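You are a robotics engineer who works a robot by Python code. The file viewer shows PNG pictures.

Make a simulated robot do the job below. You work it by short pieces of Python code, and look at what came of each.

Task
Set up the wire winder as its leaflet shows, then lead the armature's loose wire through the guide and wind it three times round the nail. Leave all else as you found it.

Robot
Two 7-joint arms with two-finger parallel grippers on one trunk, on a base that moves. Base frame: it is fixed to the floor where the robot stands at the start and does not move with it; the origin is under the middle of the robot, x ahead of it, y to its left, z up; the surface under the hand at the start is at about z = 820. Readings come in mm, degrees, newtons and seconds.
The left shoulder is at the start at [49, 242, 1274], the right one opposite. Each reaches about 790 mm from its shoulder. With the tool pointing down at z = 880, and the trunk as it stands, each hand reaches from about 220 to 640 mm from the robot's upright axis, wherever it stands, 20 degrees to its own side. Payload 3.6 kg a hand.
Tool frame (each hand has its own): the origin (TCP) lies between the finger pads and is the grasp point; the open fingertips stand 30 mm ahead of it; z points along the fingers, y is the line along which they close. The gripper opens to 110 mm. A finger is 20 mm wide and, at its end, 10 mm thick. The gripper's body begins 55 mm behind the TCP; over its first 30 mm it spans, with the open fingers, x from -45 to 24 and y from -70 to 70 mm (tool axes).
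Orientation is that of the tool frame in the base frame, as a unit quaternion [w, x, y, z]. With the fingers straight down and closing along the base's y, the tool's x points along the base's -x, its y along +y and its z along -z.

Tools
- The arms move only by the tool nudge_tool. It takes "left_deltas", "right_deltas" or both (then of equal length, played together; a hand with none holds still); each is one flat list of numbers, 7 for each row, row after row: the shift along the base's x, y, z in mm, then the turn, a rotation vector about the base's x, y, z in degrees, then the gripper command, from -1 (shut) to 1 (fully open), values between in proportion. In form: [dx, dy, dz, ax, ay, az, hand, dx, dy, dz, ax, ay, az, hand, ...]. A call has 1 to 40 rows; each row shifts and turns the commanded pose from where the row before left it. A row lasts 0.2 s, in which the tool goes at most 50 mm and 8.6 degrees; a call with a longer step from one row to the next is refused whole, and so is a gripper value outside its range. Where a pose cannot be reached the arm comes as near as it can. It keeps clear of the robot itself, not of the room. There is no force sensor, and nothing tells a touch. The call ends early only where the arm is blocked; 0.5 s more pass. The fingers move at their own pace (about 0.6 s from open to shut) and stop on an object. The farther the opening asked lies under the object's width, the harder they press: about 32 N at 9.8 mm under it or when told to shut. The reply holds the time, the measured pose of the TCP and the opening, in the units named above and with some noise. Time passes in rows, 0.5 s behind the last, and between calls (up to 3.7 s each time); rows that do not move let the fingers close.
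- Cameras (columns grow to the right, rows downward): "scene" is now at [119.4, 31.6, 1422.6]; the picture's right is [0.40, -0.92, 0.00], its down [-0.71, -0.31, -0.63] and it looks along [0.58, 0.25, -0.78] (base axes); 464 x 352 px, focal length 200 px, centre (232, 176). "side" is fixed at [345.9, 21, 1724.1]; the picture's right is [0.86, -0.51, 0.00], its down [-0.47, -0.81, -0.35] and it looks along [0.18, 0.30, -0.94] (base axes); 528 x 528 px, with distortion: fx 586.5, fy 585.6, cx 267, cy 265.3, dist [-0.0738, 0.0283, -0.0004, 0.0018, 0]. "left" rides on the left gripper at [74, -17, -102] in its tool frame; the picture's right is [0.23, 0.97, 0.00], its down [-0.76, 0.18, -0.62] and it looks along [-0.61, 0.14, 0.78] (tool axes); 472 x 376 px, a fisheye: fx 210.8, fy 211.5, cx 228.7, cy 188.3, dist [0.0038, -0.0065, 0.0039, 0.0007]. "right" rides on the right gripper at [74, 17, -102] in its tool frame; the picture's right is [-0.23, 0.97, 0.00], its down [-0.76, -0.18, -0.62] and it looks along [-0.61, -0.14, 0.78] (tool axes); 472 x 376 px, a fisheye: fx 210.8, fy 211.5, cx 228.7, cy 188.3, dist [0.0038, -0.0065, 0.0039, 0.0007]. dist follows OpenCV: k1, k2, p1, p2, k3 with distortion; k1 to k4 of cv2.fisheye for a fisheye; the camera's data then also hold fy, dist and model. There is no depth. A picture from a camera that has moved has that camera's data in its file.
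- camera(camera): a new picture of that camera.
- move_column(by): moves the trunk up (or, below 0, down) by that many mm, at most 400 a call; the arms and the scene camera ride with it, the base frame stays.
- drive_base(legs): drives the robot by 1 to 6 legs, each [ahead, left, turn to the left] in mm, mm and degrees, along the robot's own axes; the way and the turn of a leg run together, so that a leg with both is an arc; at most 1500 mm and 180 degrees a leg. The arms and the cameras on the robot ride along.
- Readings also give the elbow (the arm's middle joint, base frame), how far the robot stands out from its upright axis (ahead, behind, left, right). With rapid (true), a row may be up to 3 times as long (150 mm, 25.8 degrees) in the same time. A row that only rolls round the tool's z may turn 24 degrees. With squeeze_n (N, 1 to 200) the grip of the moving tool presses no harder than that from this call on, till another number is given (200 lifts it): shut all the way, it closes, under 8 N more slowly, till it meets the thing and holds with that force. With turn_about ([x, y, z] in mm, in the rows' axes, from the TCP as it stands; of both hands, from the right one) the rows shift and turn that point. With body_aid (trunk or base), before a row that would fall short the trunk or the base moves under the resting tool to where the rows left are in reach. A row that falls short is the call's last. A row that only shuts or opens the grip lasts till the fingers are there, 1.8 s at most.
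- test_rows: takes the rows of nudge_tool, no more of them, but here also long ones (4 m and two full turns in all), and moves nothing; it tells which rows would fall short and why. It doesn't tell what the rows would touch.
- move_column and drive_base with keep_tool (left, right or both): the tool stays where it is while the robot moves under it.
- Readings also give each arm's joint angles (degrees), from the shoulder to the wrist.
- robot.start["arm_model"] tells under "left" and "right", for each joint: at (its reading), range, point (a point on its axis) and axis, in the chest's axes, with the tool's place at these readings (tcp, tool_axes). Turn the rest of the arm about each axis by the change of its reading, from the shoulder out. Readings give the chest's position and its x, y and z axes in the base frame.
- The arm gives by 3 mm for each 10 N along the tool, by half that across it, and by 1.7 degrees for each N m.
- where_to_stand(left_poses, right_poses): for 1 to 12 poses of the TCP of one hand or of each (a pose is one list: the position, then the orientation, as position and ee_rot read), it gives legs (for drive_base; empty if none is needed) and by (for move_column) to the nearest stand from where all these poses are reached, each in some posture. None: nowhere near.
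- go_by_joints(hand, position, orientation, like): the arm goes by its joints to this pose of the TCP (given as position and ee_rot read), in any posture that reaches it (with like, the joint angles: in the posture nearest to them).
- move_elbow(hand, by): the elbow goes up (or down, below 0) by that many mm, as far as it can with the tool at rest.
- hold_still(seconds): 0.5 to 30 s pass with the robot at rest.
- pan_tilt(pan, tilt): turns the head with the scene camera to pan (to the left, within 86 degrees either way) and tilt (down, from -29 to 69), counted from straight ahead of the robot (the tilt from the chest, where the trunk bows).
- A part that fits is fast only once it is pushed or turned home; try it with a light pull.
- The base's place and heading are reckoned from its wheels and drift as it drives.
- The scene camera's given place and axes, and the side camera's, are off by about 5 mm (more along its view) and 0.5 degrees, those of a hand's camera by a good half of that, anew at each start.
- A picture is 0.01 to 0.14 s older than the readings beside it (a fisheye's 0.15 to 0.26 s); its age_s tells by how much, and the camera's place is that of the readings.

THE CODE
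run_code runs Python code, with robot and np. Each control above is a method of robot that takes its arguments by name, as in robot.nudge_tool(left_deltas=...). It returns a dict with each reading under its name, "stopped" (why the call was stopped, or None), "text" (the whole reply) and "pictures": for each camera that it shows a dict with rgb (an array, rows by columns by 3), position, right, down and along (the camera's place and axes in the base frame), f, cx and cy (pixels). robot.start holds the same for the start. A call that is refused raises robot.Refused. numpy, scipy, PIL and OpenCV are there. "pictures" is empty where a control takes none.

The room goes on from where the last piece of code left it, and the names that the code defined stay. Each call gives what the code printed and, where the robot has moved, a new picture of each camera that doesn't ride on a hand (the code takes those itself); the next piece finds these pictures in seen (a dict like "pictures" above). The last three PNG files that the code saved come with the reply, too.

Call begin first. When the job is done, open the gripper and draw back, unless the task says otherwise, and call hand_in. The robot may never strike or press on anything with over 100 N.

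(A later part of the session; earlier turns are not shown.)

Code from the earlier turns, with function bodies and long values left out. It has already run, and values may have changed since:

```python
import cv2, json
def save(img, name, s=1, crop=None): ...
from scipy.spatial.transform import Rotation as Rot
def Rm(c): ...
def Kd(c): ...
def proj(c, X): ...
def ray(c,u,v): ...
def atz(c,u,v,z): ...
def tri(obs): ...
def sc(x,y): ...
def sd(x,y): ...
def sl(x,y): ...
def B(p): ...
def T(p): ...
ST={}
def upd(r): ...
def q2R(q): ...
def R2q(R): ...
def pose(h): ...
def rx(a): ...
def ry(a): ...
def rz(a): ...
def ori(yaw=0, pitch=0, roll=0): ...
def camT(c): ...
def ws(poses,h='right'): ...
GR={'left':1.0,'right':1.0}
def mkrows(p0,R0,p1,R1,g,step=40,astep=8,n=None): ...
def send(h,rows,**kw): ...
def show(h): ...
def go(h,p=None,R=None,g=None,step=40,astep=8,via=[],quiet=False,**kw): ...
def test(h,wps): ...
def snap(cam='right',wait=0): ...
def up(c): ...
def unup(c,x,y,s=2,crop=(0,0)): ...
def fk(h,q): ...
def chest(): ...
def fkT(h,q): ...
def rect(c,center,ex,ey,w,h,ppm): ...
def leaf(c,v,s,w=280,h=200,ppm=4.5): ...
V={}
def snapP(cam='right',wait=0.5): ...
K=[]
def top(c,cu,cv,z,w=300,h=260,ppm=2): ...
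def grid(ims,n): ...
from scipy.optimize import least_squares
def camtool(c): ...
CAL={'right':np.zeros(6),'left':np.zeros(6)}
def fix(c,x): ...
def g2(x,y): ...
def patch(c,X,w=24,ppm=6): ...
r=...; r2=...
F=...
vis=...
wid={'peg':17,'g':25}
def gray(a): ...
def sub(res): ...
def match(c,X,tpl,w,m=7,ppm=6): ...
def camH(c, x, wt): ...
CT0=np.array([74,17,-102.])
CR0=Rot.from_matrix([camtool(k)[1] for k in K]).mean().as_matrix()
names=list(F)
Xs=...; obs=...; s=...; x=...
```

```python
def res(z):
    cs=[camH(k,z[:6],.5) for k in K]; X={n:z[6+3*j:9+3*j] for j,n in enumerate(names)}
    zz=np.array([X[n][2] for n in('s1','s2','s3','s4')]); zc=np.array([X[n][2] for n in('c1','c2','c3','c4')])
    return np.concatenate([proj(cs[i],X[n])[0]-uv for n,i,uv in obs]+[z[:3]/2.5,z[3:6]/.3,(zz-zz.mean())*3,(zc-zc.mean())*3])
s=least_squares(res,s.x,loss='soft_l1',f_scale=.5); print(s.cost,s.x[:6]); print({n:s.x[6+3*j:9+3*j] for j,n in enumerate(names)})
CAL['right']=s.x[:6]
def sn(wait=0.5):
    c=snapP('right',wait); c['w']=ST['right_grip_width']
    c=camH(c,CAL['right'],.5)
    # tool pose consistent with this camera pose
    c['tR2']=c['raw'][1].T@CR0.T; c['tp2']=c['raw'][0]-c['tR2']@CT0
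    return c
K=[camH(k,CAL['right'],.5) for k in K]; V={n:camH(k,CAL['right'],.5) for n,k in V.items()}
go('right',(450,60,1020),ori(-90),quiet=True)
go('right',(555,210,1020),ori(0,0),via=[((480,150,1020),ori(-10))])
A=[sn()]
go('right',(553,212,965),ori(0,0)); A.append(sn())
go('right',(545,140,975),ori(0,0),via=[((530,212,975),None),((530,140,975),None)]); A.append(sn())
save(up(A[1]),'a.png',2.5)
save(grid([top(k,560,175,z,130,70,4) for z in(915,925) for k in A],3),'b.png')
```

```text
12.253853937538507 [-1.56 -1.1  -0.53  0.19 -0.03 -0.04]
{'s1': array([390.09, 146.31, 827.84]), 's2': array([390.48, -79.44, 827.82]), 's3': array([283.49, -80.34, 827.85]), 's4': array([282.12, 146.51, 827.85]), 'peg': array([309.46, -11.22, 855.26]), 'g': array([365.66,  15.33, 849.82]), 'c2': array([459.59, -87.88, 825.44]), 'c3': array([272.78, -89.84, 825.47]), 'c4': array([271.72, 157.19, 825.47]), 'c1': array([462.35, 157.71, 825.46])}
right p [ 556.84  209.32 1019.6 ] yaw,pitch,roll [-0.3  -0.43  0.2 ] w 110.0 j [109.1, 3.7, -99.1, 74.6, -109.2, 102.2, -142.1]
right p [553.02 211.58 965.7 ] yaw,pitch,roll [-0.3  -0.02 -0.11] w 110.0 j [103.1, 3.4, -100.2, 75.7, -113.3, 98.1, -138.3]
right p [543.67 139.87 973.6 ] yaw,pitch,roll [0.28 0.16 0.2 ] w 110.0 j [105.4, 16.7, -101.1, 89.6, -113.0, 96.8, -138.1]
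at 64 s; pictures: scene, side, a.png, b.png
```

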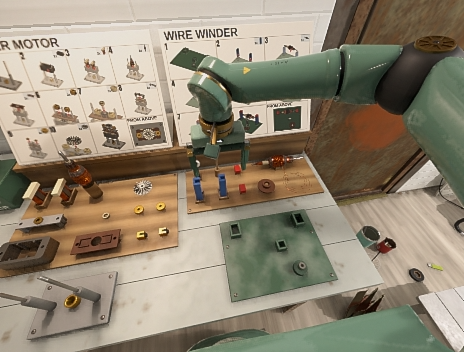

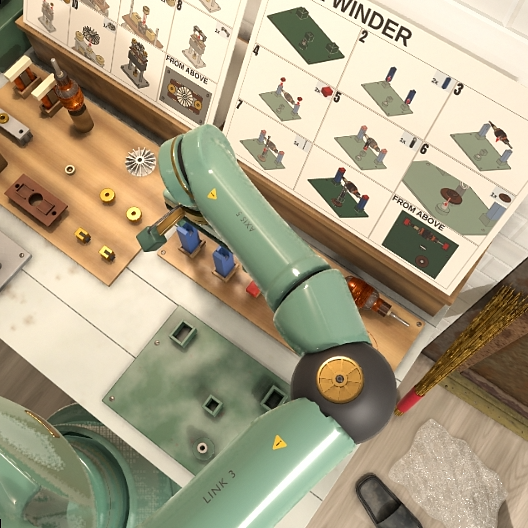

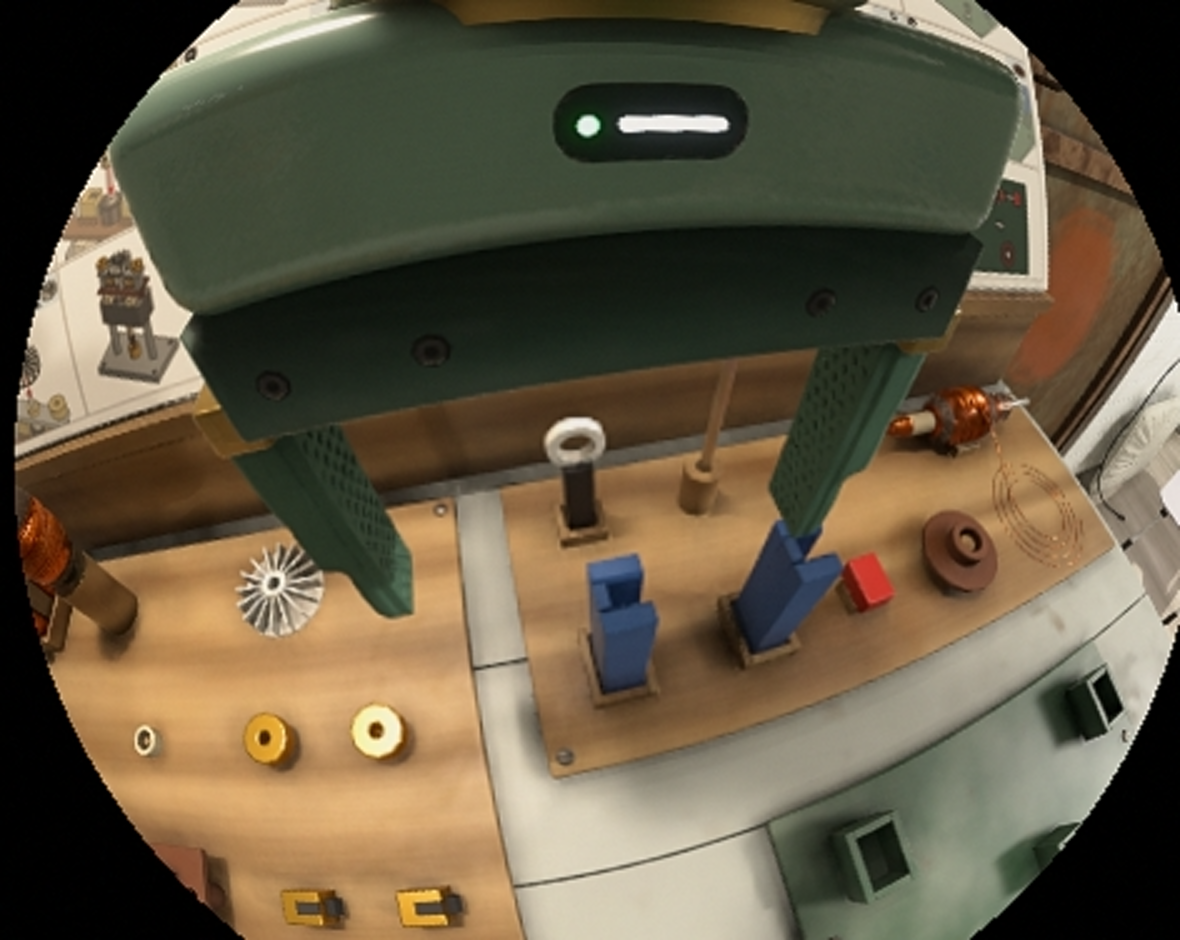

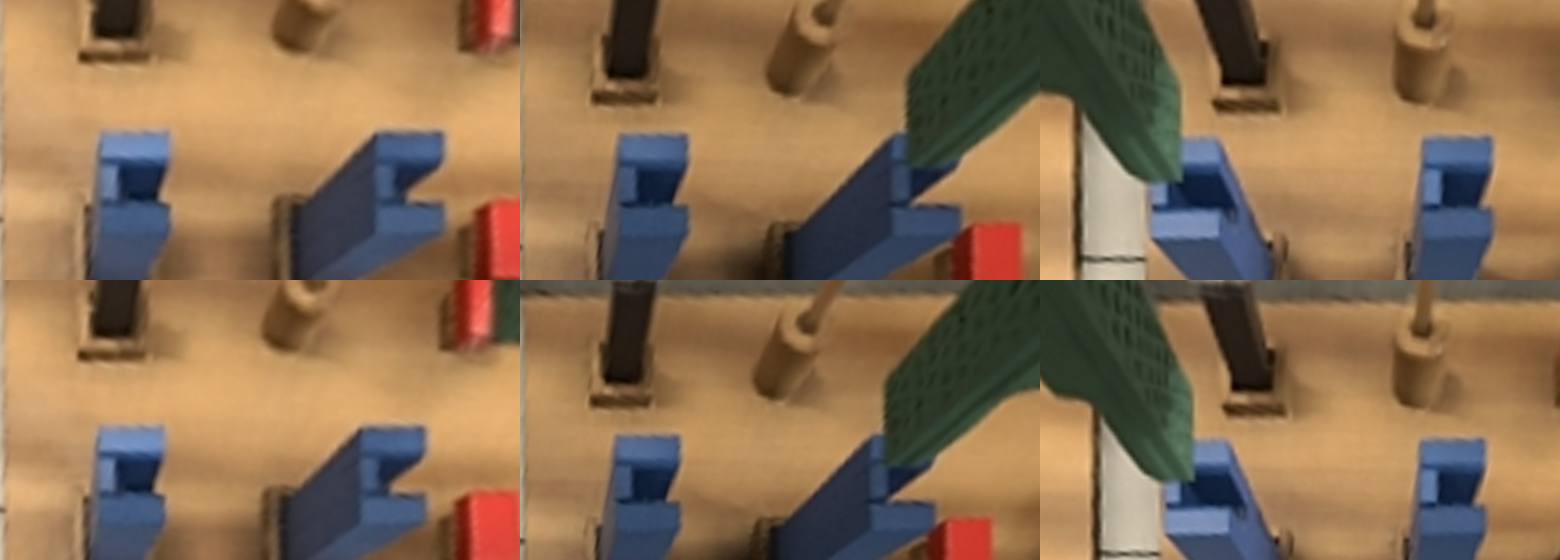

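```python
def look(c,X,w=60,px=480,upv=(0,0,1)):
    X=np.array(X,float); d=X-c['position']; d/=np.linalg.norm(d)
    upv=np.array(upv,float)
    if abs(d@upv)>0.97: upv=np.array([1.,0,0])
    ex=np.cross(d,upv); ex/=np.linalg.norm(ex); ey=np.cross(d,ex)
    im=rect(c,X,ex,ey,w,w,px/w)
    def back(x,y): return (c,*proj(c,X+ex*((x+.5)*w/px-w/2)+ey*((y+.5)*w/px-w/2))[0])
    def fwd(Y):
        Y=np.atleast_2d(Y)-c['position']; Z=c['position']+Y*((X-c['position'])@d/(Y@d))[:,None]-X
        return np.stack([(Z@ex+w/2)*px/w-.5,(Z@ey+w/2)*px/w-.5],1)
    return im,back,fwd
LK=[look(k,X,60,400) for X in[(550,207,905),(550,137,905)] for k in [V['a'],V['b'],A[1],A[2]]]
save(grid([l[0] for l in LK],4),'a.png')
```

```text
at 64 s; pictures: a.png
```

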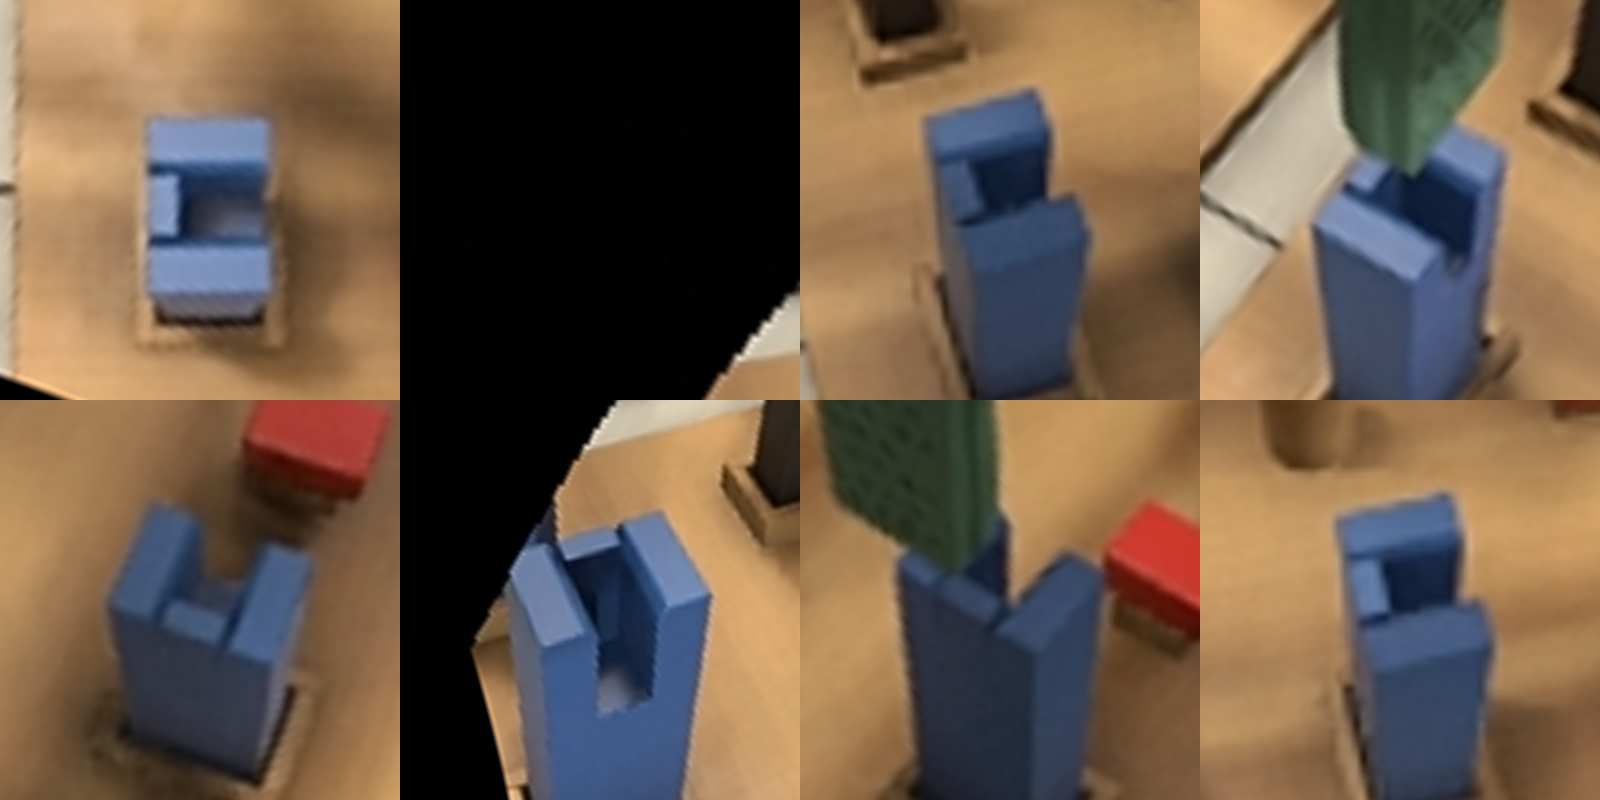

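```python
def tl(LK,d):
    out={}
    for n,o in d.items():
        X,e=tri([LK[i][1](x,y) for i,x,y in o]); out[n]=X; print(n,X,e)
    return out
pa=tl(LK,{'fl':[(0,146,118),(2,125,118)],'fr':[(0,270,118),(2,236,88),(3,305,155)],'nl':[(0,150,294),(2,172,272),(3,113,222)],'nr':[(0,270,293),(2,290,237),(3,212,283)]})
pb=tl(LK,{'fl':[(4,108,207),(5,263,111),(7,137,118)],'fr':[(4,155,103),(5,311,193),(7,250,93)],'nl':[(4,272,262),(5,110,172),(7,178,277)],'nr':[(4,313,155),(5,141,250),(7,294,240)]})
print(np.mean(list(pa.values()),0),np.mean(list(pb.values()),0))
def gridlines(im,cu,cv,w,h,ppm,stp=10):
    im=im.copy()
    for v in np.arange(np.ceil((cv-w/2)/stp)*stp,cv+w/2,stp):
        x=int(round((cv+w/2-v)*ppm-.5)); cv2.line(im,(x,0),(x,10),(255,255,0),1); cv2.putText(im,'%d'%v,(x-12,22),0,.4,(255,255,0),1)
        for u in np.arange(np.ceil((cu-h/2)/stp)*stp,cu+h/2,stp):
            y=int(round((cu+h/2-u)*ppm-.5)); cv2.drawMarker(im,(x,y),(255,255,0),0,5,1)
    for u in np.arange(np.ceil((cu-h/2)/stp)*stp,cu+h/2,stp):
        y=int(round((cu+h/2-u)*ppm-.5)); cv2.putText(im,'%d'%u,(0,y+4),0,.4,(255,255,0),1)
    return im
def topg(c,cu,cv,z,w=50,h=50,ppm=8,stp=10): return gridlines(top(c,cu,cv,z,w,h,ppm),cu,cv,w,h,ppm,stp)
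save(grid([topg(K[i],425,120,850) for i in(2,3,5,8)]+[topg(K[i],425,-60,850) for i in(1,2,3,8)],4),'a.png')
```

```text
fl [560.29 214.77 916.71] [array([0.3, 0. ]), array([-0.3, -0.1])]
fr [561.93 196.71 911.7 ] [array([0.4, 0.7]), array([-1., -1.]), array([0.7, 0.2])]
nl [536.58 214.05 912.16] [array([0.5, 1.2]), array([-1.3, -0.8]), array([ 1. , -0.5])]
nr [536.52 196.82 912.35] [array([0.5, 1. ]), array([-1.1, -1. ]), array([ 0.8, -0.1])]
fl [562.12 144.34 911.69] [array([-0.2,  1.3]), array([-0.3, -1.8]), array([ 0.7, -0.1])]
fr [561.9  126.9  912.26] [array([-0. ,  1.3]), array([-0.2, -1.7]), array([ 0.4, -0.3])]
nl [537.12 143.33 909.26] [array([0.3, 0.9]), array([-0.4, -2. ]), array([0.3, 0.2])]
nr [536.96 126.45 912.2 ] [array([0.1, 1. ]), array([ 0.1, -0.7]), array([ 0.2, -0.6])]
[548.83 205.59 913.23] [549.53 135.26 911.35]
at 64 s; pictures: a.png
```

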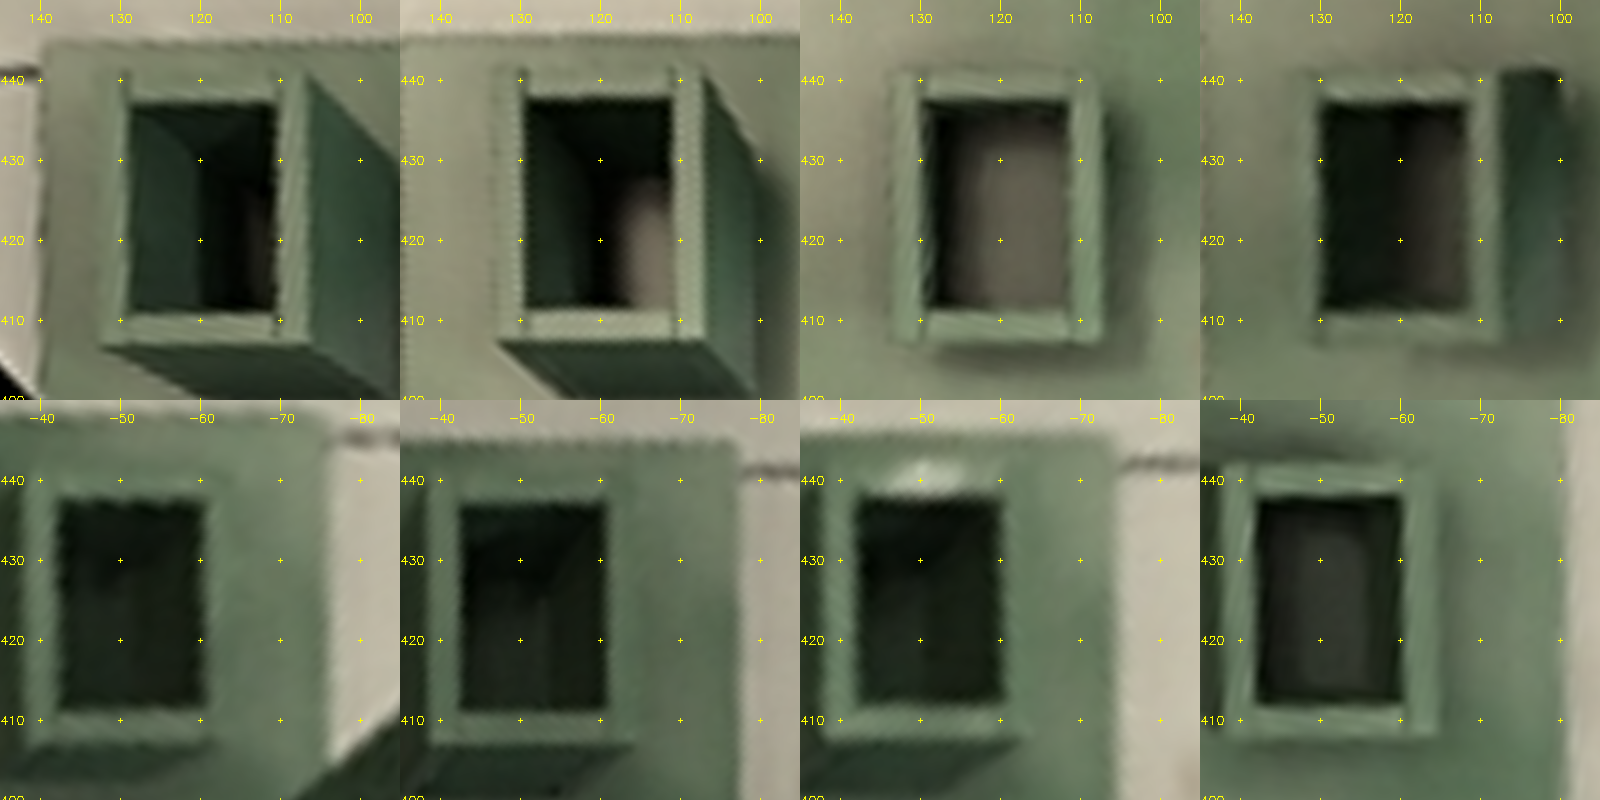

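```python
def gw(w): return w/55-1
def grip(h,w=None,g=None,**kw):
    GR[h]=gw(w) if g is None else g
    r=send(h,[[0,0,0,0,0,0,float(GR[h])]],**kw); print('width',ST[h+'_grip_width']); return r
def box(ctr,du,dv,z0,z1,R=np.eye(3)):
    c=np.array([[a*du/2,b*dv/2,0] for a,b in[(1,1),(1,-1),(-1,-1),(-1,1)]])@R.T+np.array([ctr[0],ctr[1],0])
    lo=c+[0,0,z0]; hi=c+[0,0,z1]
    return [np.vstack([lo,lo[:1]]),np.vstack([hi,hi[:1]])]+[np.array([lo[i],hi[i]]) for i in range(4)]
def fingers(c,w=None):
    w=c['w'] if w is None else w; L=[]
    for s_ in(1,-1):
        pts=np.array([[10,s_*w/2,0],[10,s_*w/2,30],[-10,s_*w/2,30],[-10,s_*w/2,0]])
        L.append(c['tp2']+pts@c['tR2'].T)
    return L
def ov(c,X,w,lines,px=700,col=(255,255,0)):
    im,back,fwd=look(c,X,w,px); im=np.ascontiguousarray(im)
    for l in lines:
        cv2.polylines(im,[np.round(fwd(l)*16).astype(np.int32)],False,col,1,cv2.LINE_AA,4)
    return im
grip('right',48)
go('right',(549.3,205.5,960),ori(0),via=[((530,205,975),ori(0))])
c=sn(); print(c['tp2'])
im1=ov(c,(549.3,205.5,915),90,box((549.3,205.5),26,18,830,912)+fingers(c))
save(im1,'a.png')
```

```text
width 47.5
right p [551.61 206.21 960.4 ] yaw,pitch,roll [-0.17 -0.38 -0.16] w 47.5 j [103.3, 4.3, -101.3, 76.9, -112.1, 96.4, -137.7]
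[551.19 205.66 960.95]
at 67 s; pictures: scene, side, a.png
```

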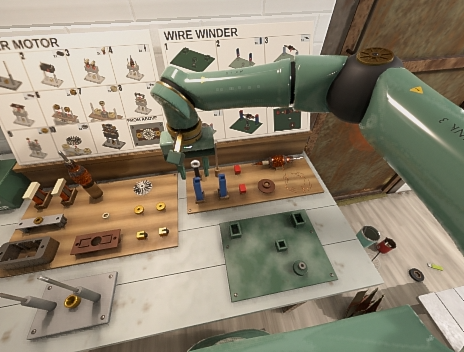

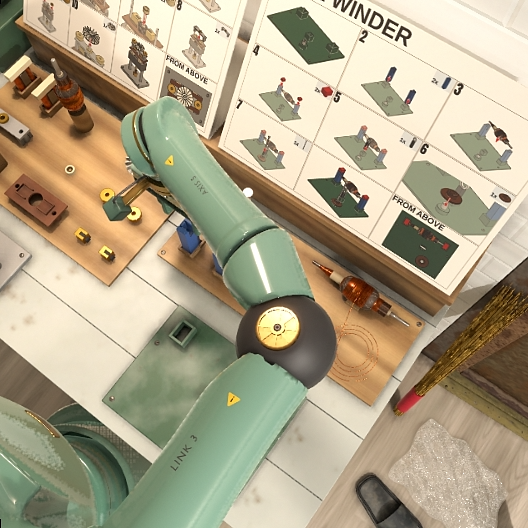

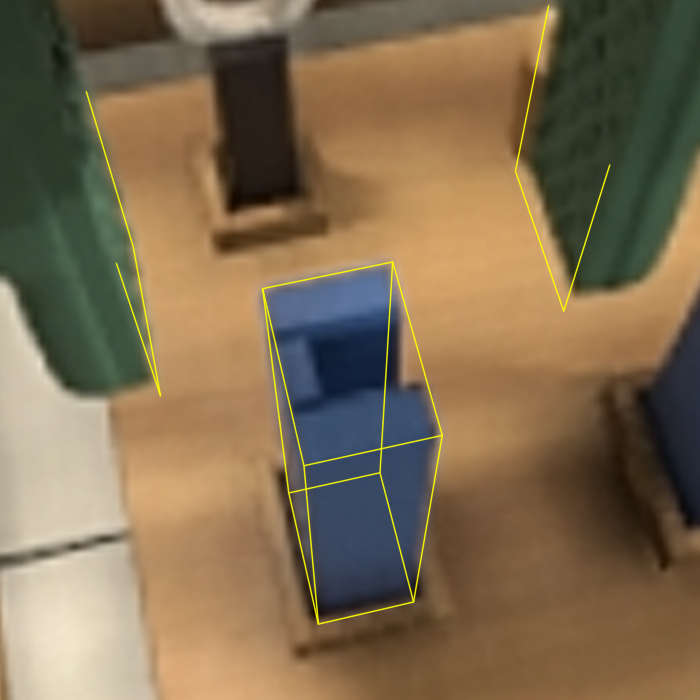

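```python
def rel(h,d=(0,0,0),rv=(0,0,0),step=40,astep=8,n=None,quiet=False,**kw):
    rows=mkrows(np.zeros(3),np.eye(3),np.array(d,float),Rot.from_rotvec(np.radians(rv)).as_matrix(),GR[h],step,astep,n)
    r=send(h,rows,**kw)
    if not quiet: show(h)
    return r
def fine(p,R,tol=0.5,atol=0.35,n=3,step=20):
    p=np.array(p,float)
    for i in range(n+1):
        c=sn(); d=p-c['tp2']; rv=Rot.from_matrix(R@c['tR2'].T).as_rotvec(degrees=True)
        if (np.abs(d).max()<tol and np.abs(rv).max()<atol) or i==n: break
        rel('right',d,rv,step=step,quiet=True)
    print('fine',i,'err',-d,-rv); return c
c=fine((549.5,205.5,904),ori(0))
grip('right',g=-1)
c=sn(); print(c['tp2']); cg=c
rel('right',(0,0,20),step=8); rel('right',(0,0,50),step=25)
c=sn(); print(c['tp2'])
def held(c0,c,lines):
    return [((l-c0['tp2'])@c0['tR2'])@c['tR2'].T+c['tp2'] for l in lines]
LA=box((549.3,205.5),26,18,826,912)
save(np.hstack([ov(cg,(549.3,205.5,880),90,LA),ov(c,c['tp2']-[0,0,25],90,held(cg,c,LA))]),'a.png')
```

```text
fine 3 err [ 0.16  0.52 -0.73] [ 0.37 -0.32 -0.19]
width 17.7
[549.41 205.36 904.07]
right p [547.8  204.89 923.2 ] yaw,pitch,roll [-0.06  0.29  0.29] w 17.7 j [98.9, 4.6, -101.9, 77.3, -115.3, 93.2, -135.4]
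right p [547.65 205.82 975.  ] yaw,pitch,roll [-0.17  0.18  0.31] w 17.7 j [104.5, 5.1, -100.3, 78.5, -112.2, 97.4, -137.4]
[548.02 205.83 974.18]
at 74 s; pictures: scene, side, a.png
```

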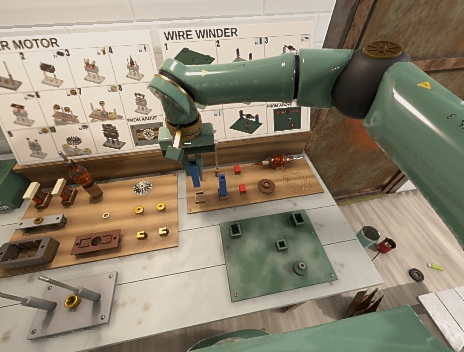

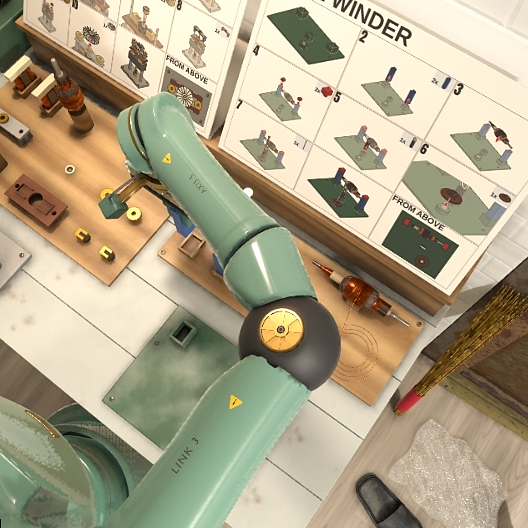

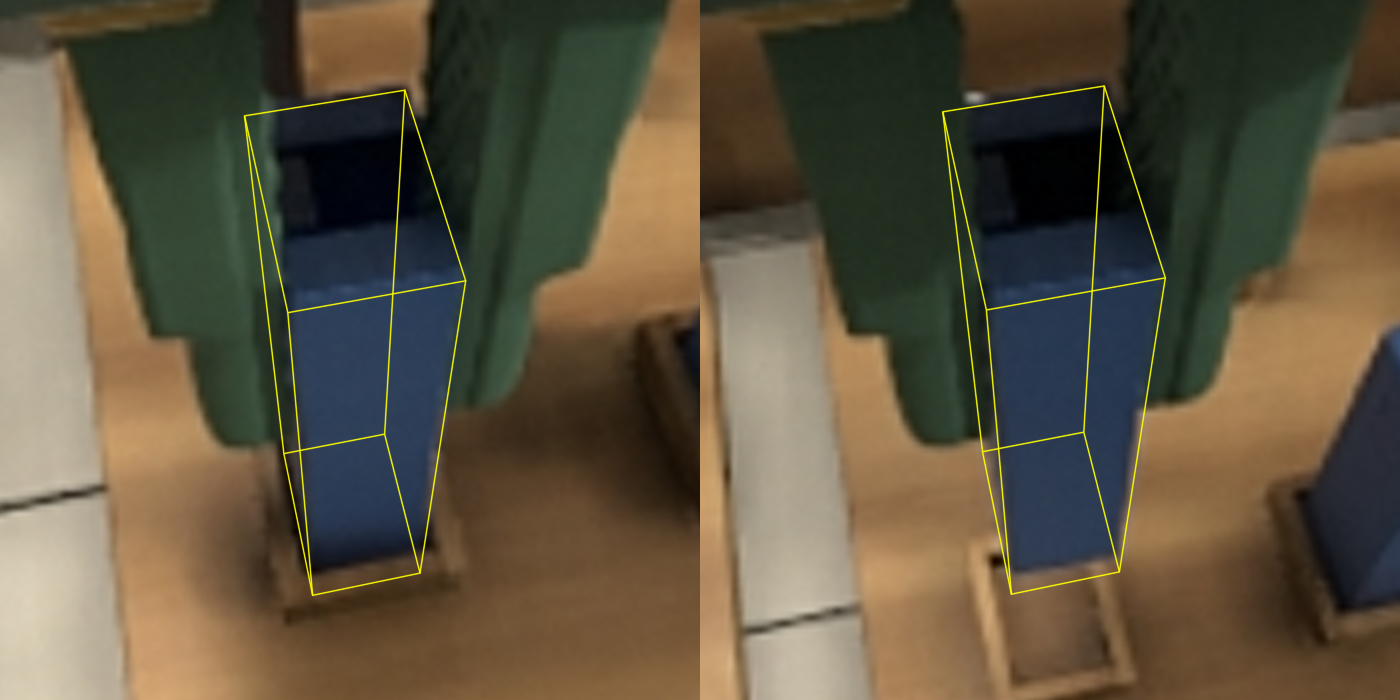

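```python
LA=box((549.75,205.5),25.2,17.6,832,912)
go('right',(424.1,120.3,950),ori(0),via=[((470,180,975),ori(0)),((424.1,120.3,975),ori(0))])
c=fine((424.1,120.2,933),ori(0))
SL=box((424.4,120.3),26.3,18.6,850,850)[:1]+box((424.4,120.3),34,26,850,850)[:1]
save(np.hstack([ov(c,(420,120.3,855),60,[]),ov(c,(420,120.3,855),60,held(cg,c,LA)[:1]+SL)]),'a.png')
```

```text
right p [426.04 120.95 949.6 ] yaw,pitch,roll [-0.17  0.02  0.11] w 17.7 j [103.2, 24.8, -101.6, 119.0, -120.1, 95.2, -114.8]
fine 3 err [-0.14  0.16 -0.07] [ 0.11  0.09 -0.26]
at 80 s; pictures: scene, side, a.png
```

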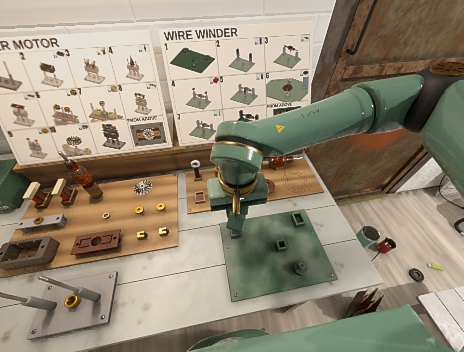

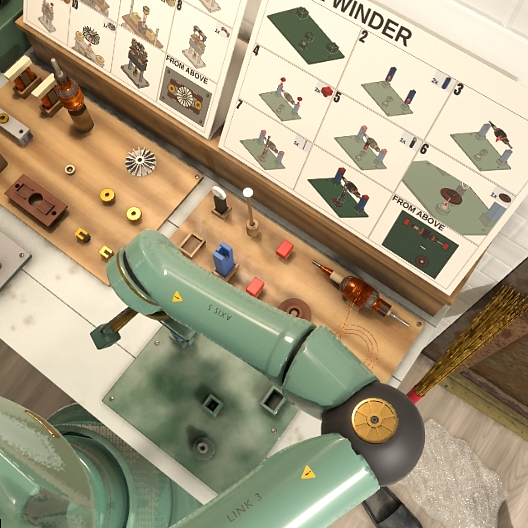

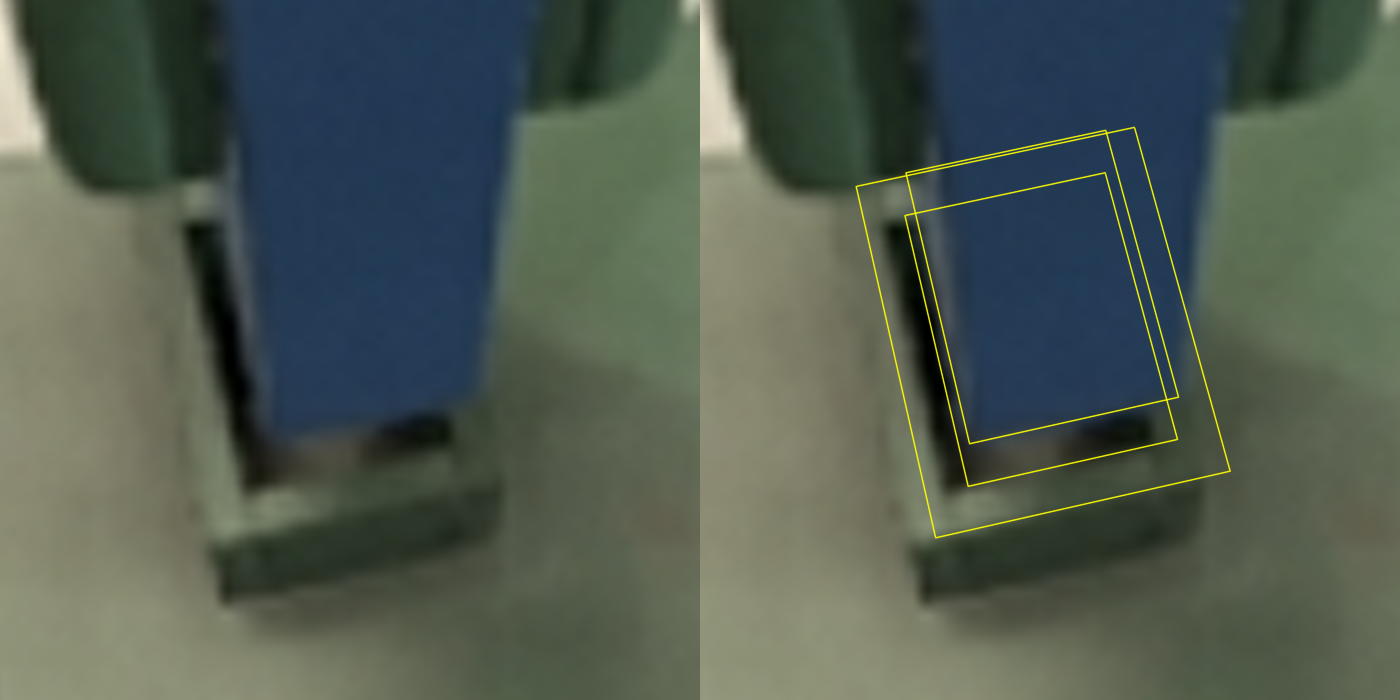

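```python
rel('right',(0,2.0,-3),n=2)
c=sn(); print(c['tp2'], ST['robot x, y, heading'], ST['chest position'])
def topl(c,cu,cv,z,w,ppm,lines):
    im=topg(c,cu,cv,z,w,w,ppm)
    for l in lines:
        pts=np.stack([(cv+w/2-l[:,1])*ppm-.5,(cu+w/2-l[:,0])*ppm-.5],1)
        cv2.polylines(im,[np.round(pts*16).astype(np.int32)],False,(255,0,255),1,cv2.LINE_AA,4)
    return im
save(np.hstack([topl(c,422,120,850,50,12,held(cg,c,LA)[:1]),topg(c,390,146,828,50,50,12)]),'a.png')
```

```text
right p [423.29 122.65 929.8 ] yaw,pitch,roll [-0.17 -0.11  0.02] w 17.7 j [99.9, 24.5, -102.3, 118.6, -123.3, 94.6, -114.0]
[423.39 122.03 930.07] [-27.9, 187.1, 22.6] [21.9, 208.3, 1180.2]
at 81 s; pictures: scene, side, a.png
```

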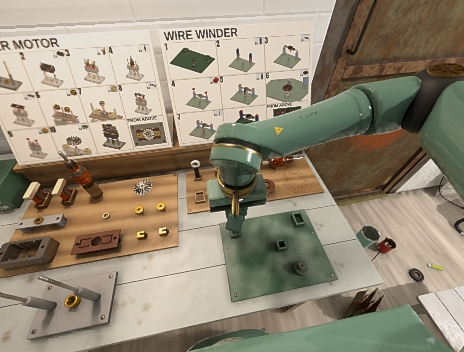

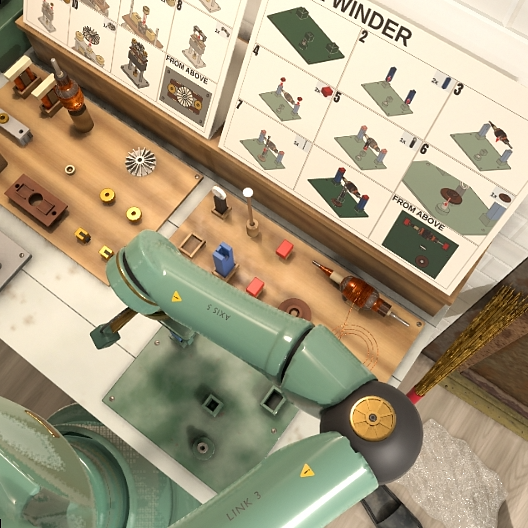

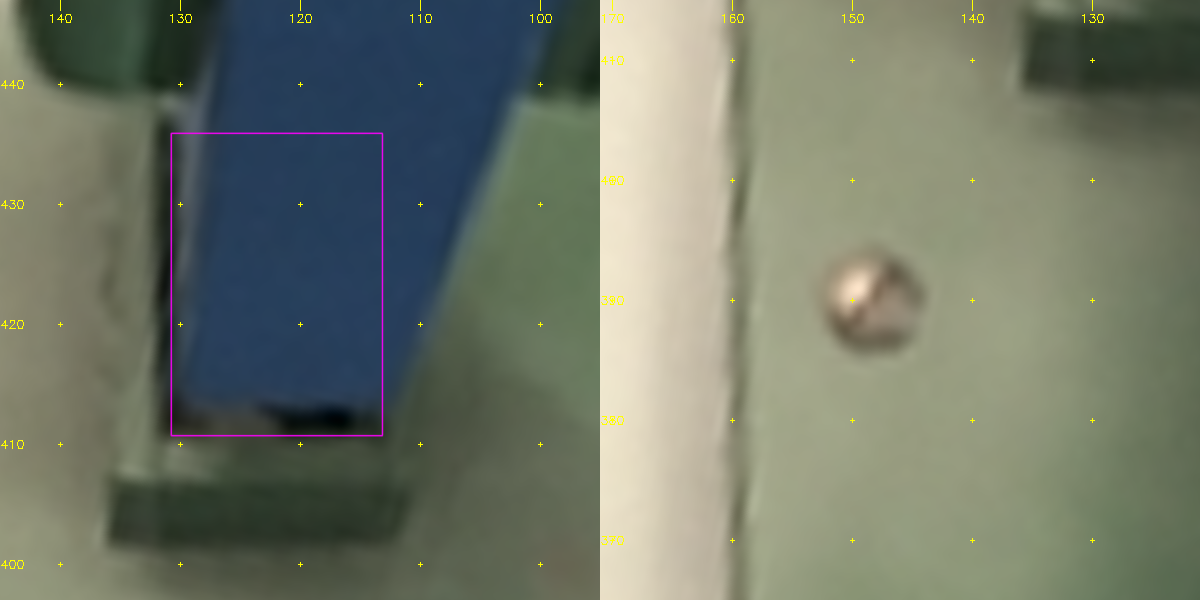

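```python
rel('right',(0.7,1.1,0),n=1)
for i in range(3):
    rel('right',(0,0,-4),n=2)
c=sn(); print(c['tp2'])
save(np.hstack([topl(c,422,120,850,50,12,held(cg,c,LA)[:1]),ov(c,c['tp2']-[0,0,25],90,held(cg,c,LA),600)]),'a.png')
```

```text
right p [424.47 122.37 928.7 ] yaw,pitch,roll [-0.17 -0.11  0.02] w 17.7 j [99.8, 24.2, -102.3, 118.3, -123.3, 94.5, -114.0]
right p [424.17 122.94 925.9 ] yaw,pitch,roll [-0.17 -0.    0.  ] w 17.7 j [99.4, 24.1, -102.6, 118.1, -123.7, 94.2, -113.8]
right p [423.82 123.41 920.6 ] yaw,pitch,roll [-0.17 -0.11  0.02] w 17.7 j [99.0, 24.1, -103.0, 118.1, -124.2, 93.8, -113.5]
right p [424.25 122.36 917.6 ] yaw,pitch,roll [-0.06  0.11 -0.02] w 17.7 j [98.7, 23.9, -103.4, 117.9, -124.7, 93.5, -113.3]
[424.49 122.22 917.88]
at 84 s; pictures: scene, side, a.png
```

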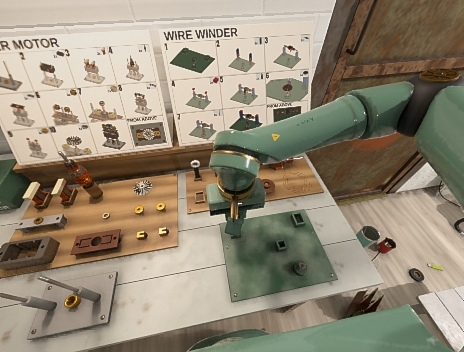

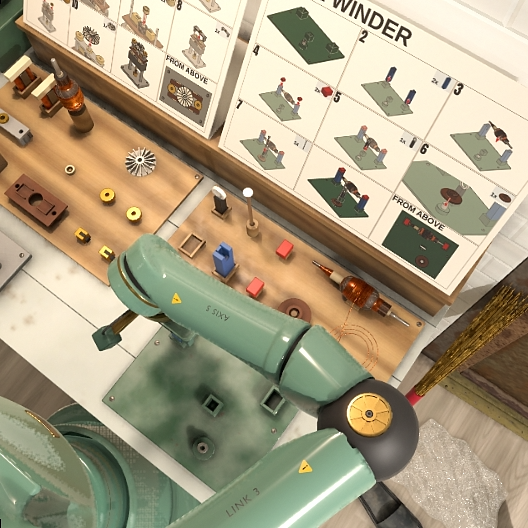

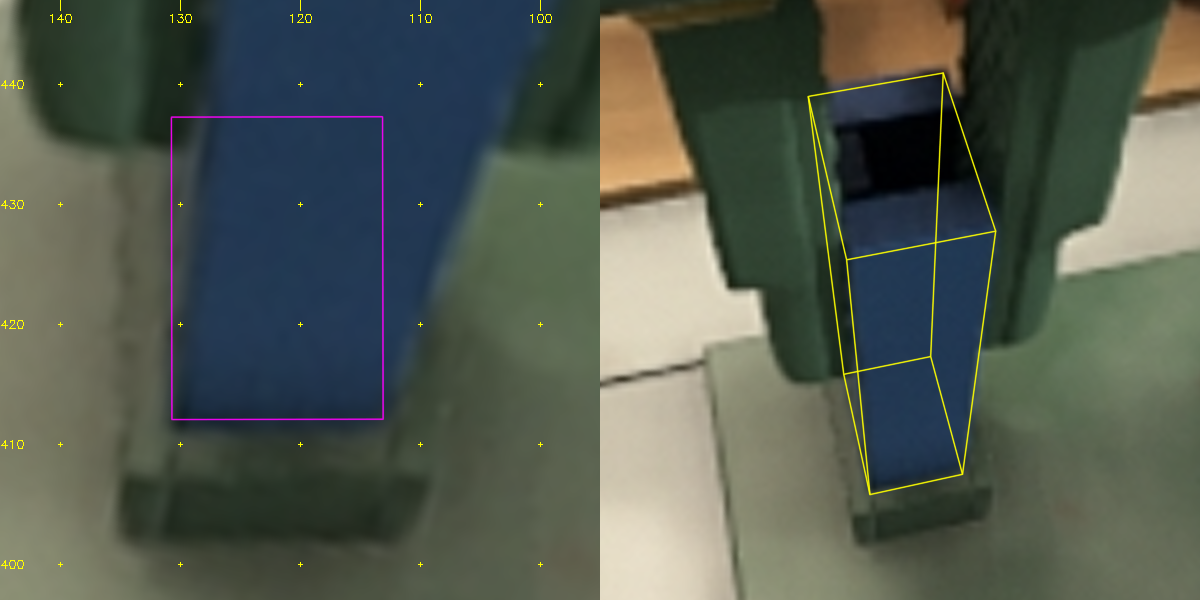

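```python
def fkp(h='right'): return fkT(h,ST[h+'_joint angles'])[0]
def push(n,dz=-3,h='right'):
    z0=pose(h)[0][2]
    for i in range(n):
        rel(h,(0,0,dz),n=2,quiet=True); p=pose(h)[0]
        print('cmd %.1f'%(z0+dz*(i+1)),p,'fk',fkp(h),'w',ST[h+'_grip_width'])
        if ST.get('stopped'): break
push(6)
c=sn(); print(c['tp2'])
save(np.hstack([topl(c,422,120,850,50,12,held(cg,c,LA)[:1]),ov(c,c['tp2']-[0,0,25],90,held(cg,c,LA),600)]),'a.png')
```

```text
cmd 914.6 [423.63 122.95 914.4 ] fk [423.86 122.39 915.11] w 17.7
cmd 911.6 [423.57 122.54 911.1 ] fk [423.46 122.47 911.94] w 17.7
cmd 908.6 [423.86 122.2  908.3 ] fk [423.55 122.12 908.71] w 17.7
cmd 905.6 [422.7  122.03 905.1 ] fk [423.43 122.47 906.02] w 17.7
cmd 902.6 [424.05 122.66 901.7 ] fk [423.42 122.1  902.89] w 17.7
cmd 899.6 [423.59 122.09 902.4 ] fk [424.06 123.14 901.51] w 17.7
[423.8  122.96 902.14]
at 89 s; pictures: scene, side, a.png
```

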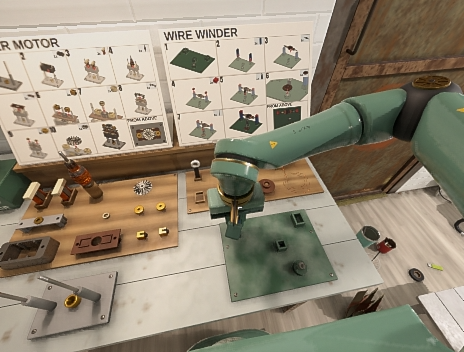

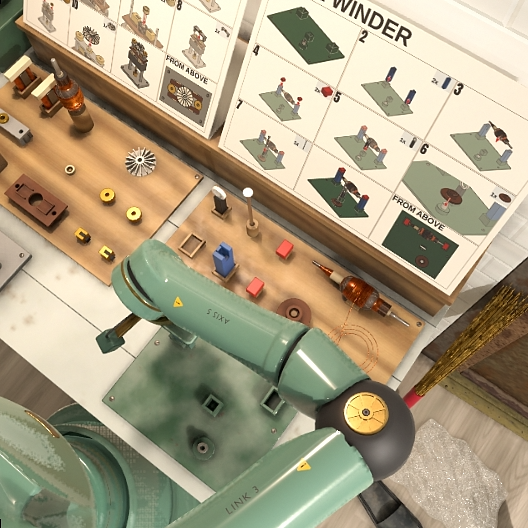

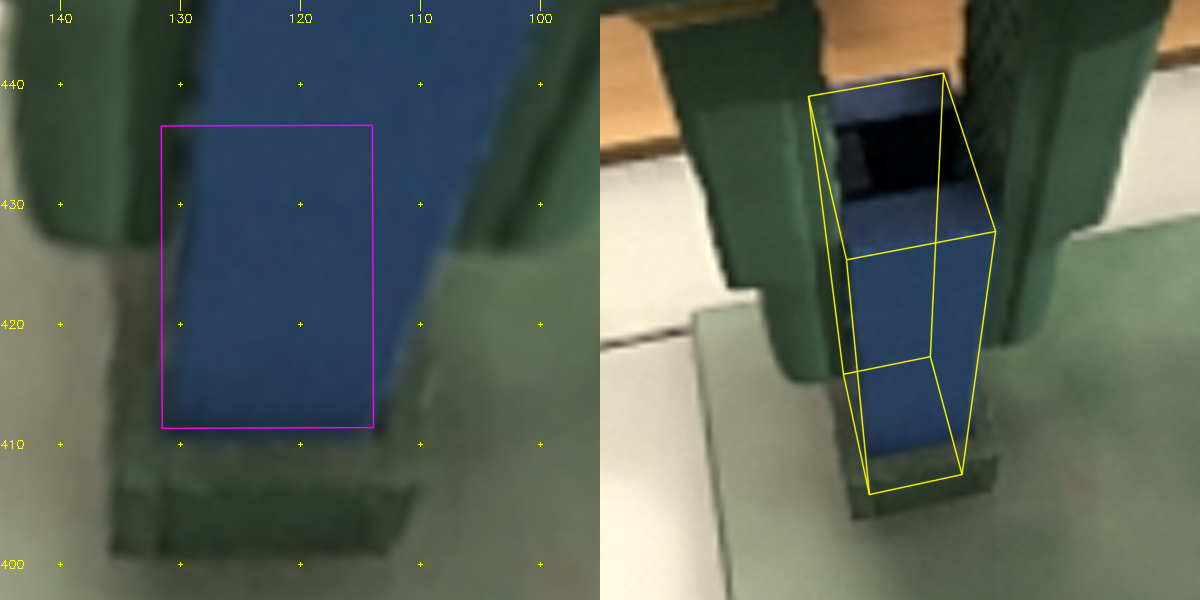

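```python
push(3,-2)
c=sn(); print(c['tp2'])
save(np.hstack([topl(c,422,120,850,50,12,held(cg,c,LA)[:1]),ov(c,c['tp2']-[0,0,25],90,held(cg,c,LA),600)]),'a.png')
```

```text
cmd 900.4 [423.41 122.17 902.3 ] fk [424.29 123.14 901.54] w 17.7
cmd 898.4 [423.45 122.26 902.3 ] fk [424.19 123.41 901.23] w 17.7
cmd 896.4 [423.36 122.3  902.2 ] fk [422.55 123.49 900.68] w 17.7
[423.86 122.58 902.25]
at 91 s; pictures: scene, side, a.png
```

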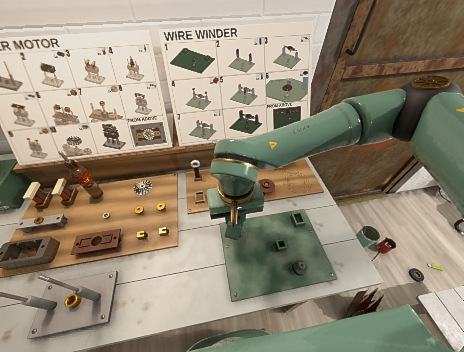

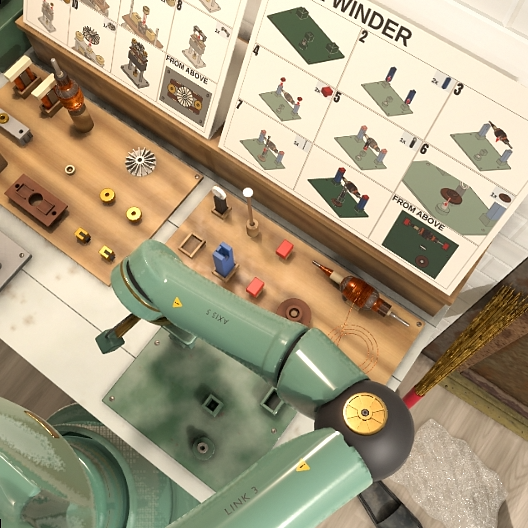

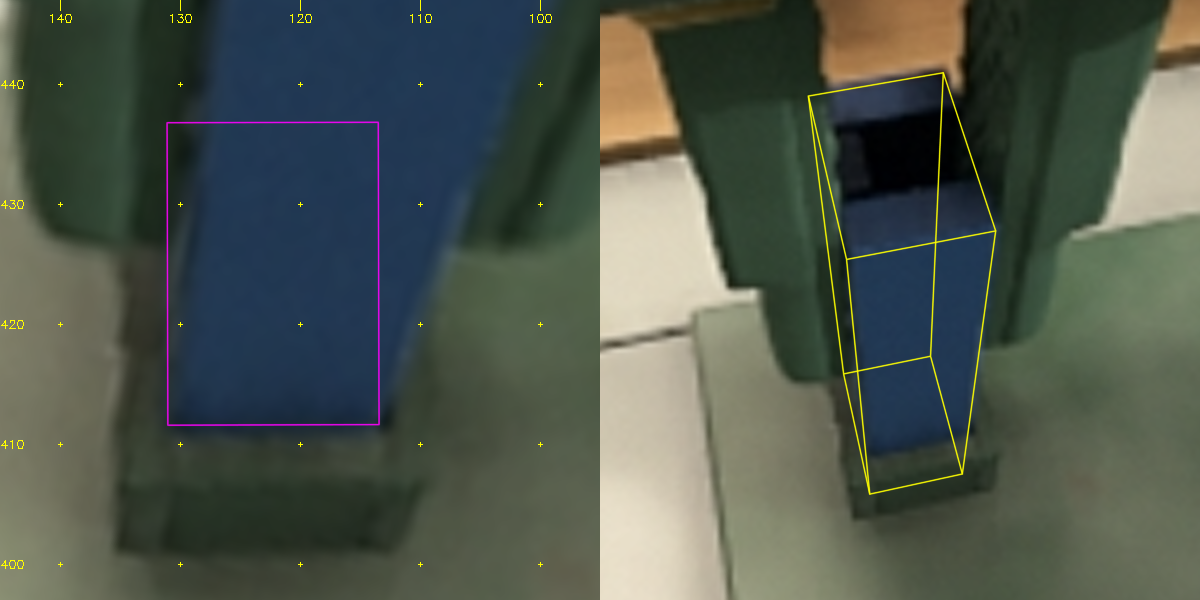

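```python
push(5,2)
```

```text
cmd 904.2 [423.4  122.39 902.2 ] fk [423.08 123.55 900.94] w 17.7
cmd 906.2 [423.36 122.3  902.2 ] fk [422.6 123.2 900.9] w 17.7
cmd 908.2 [423.36 122.3  902.3 ] fk [424.42 121.17 902.06] w 17.7
cmd 910.2 [423.54 122.22 902.4 ] fk [424.49 121.49 901.97] w 17.7
cmd 912.2 [424.08 122.97 904.5 ] fk [423.78 120.98 903.77] w 17.7
at 93 s; pictures: scene, side
```

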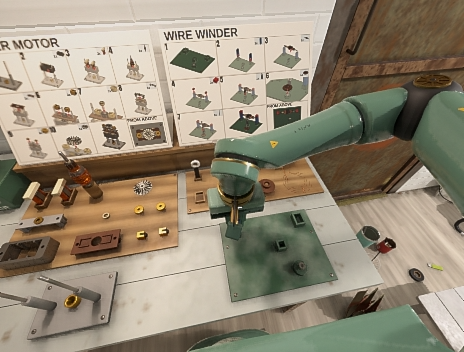

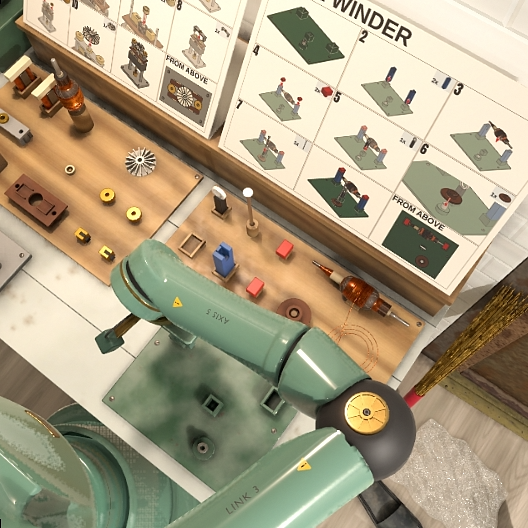

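```python
push(1,2)
c=sn()
ims=[]
for z in(824,828):
    for k in (A[0],A[1],A[2],c): ims.append(topg(k,503,225,z,50,50,7))
for i in (2,3,5,8): ims.append(topg(K[i],425,120,826,50,50,7))
save(grid(ims,4),'a.png')
```

```text
cmd 906.5 [423.93 122.38 905.4 ] fk [424.54 121.41 905.81] w 17.7
at 95 s; pictures: scene, side, a.png
```

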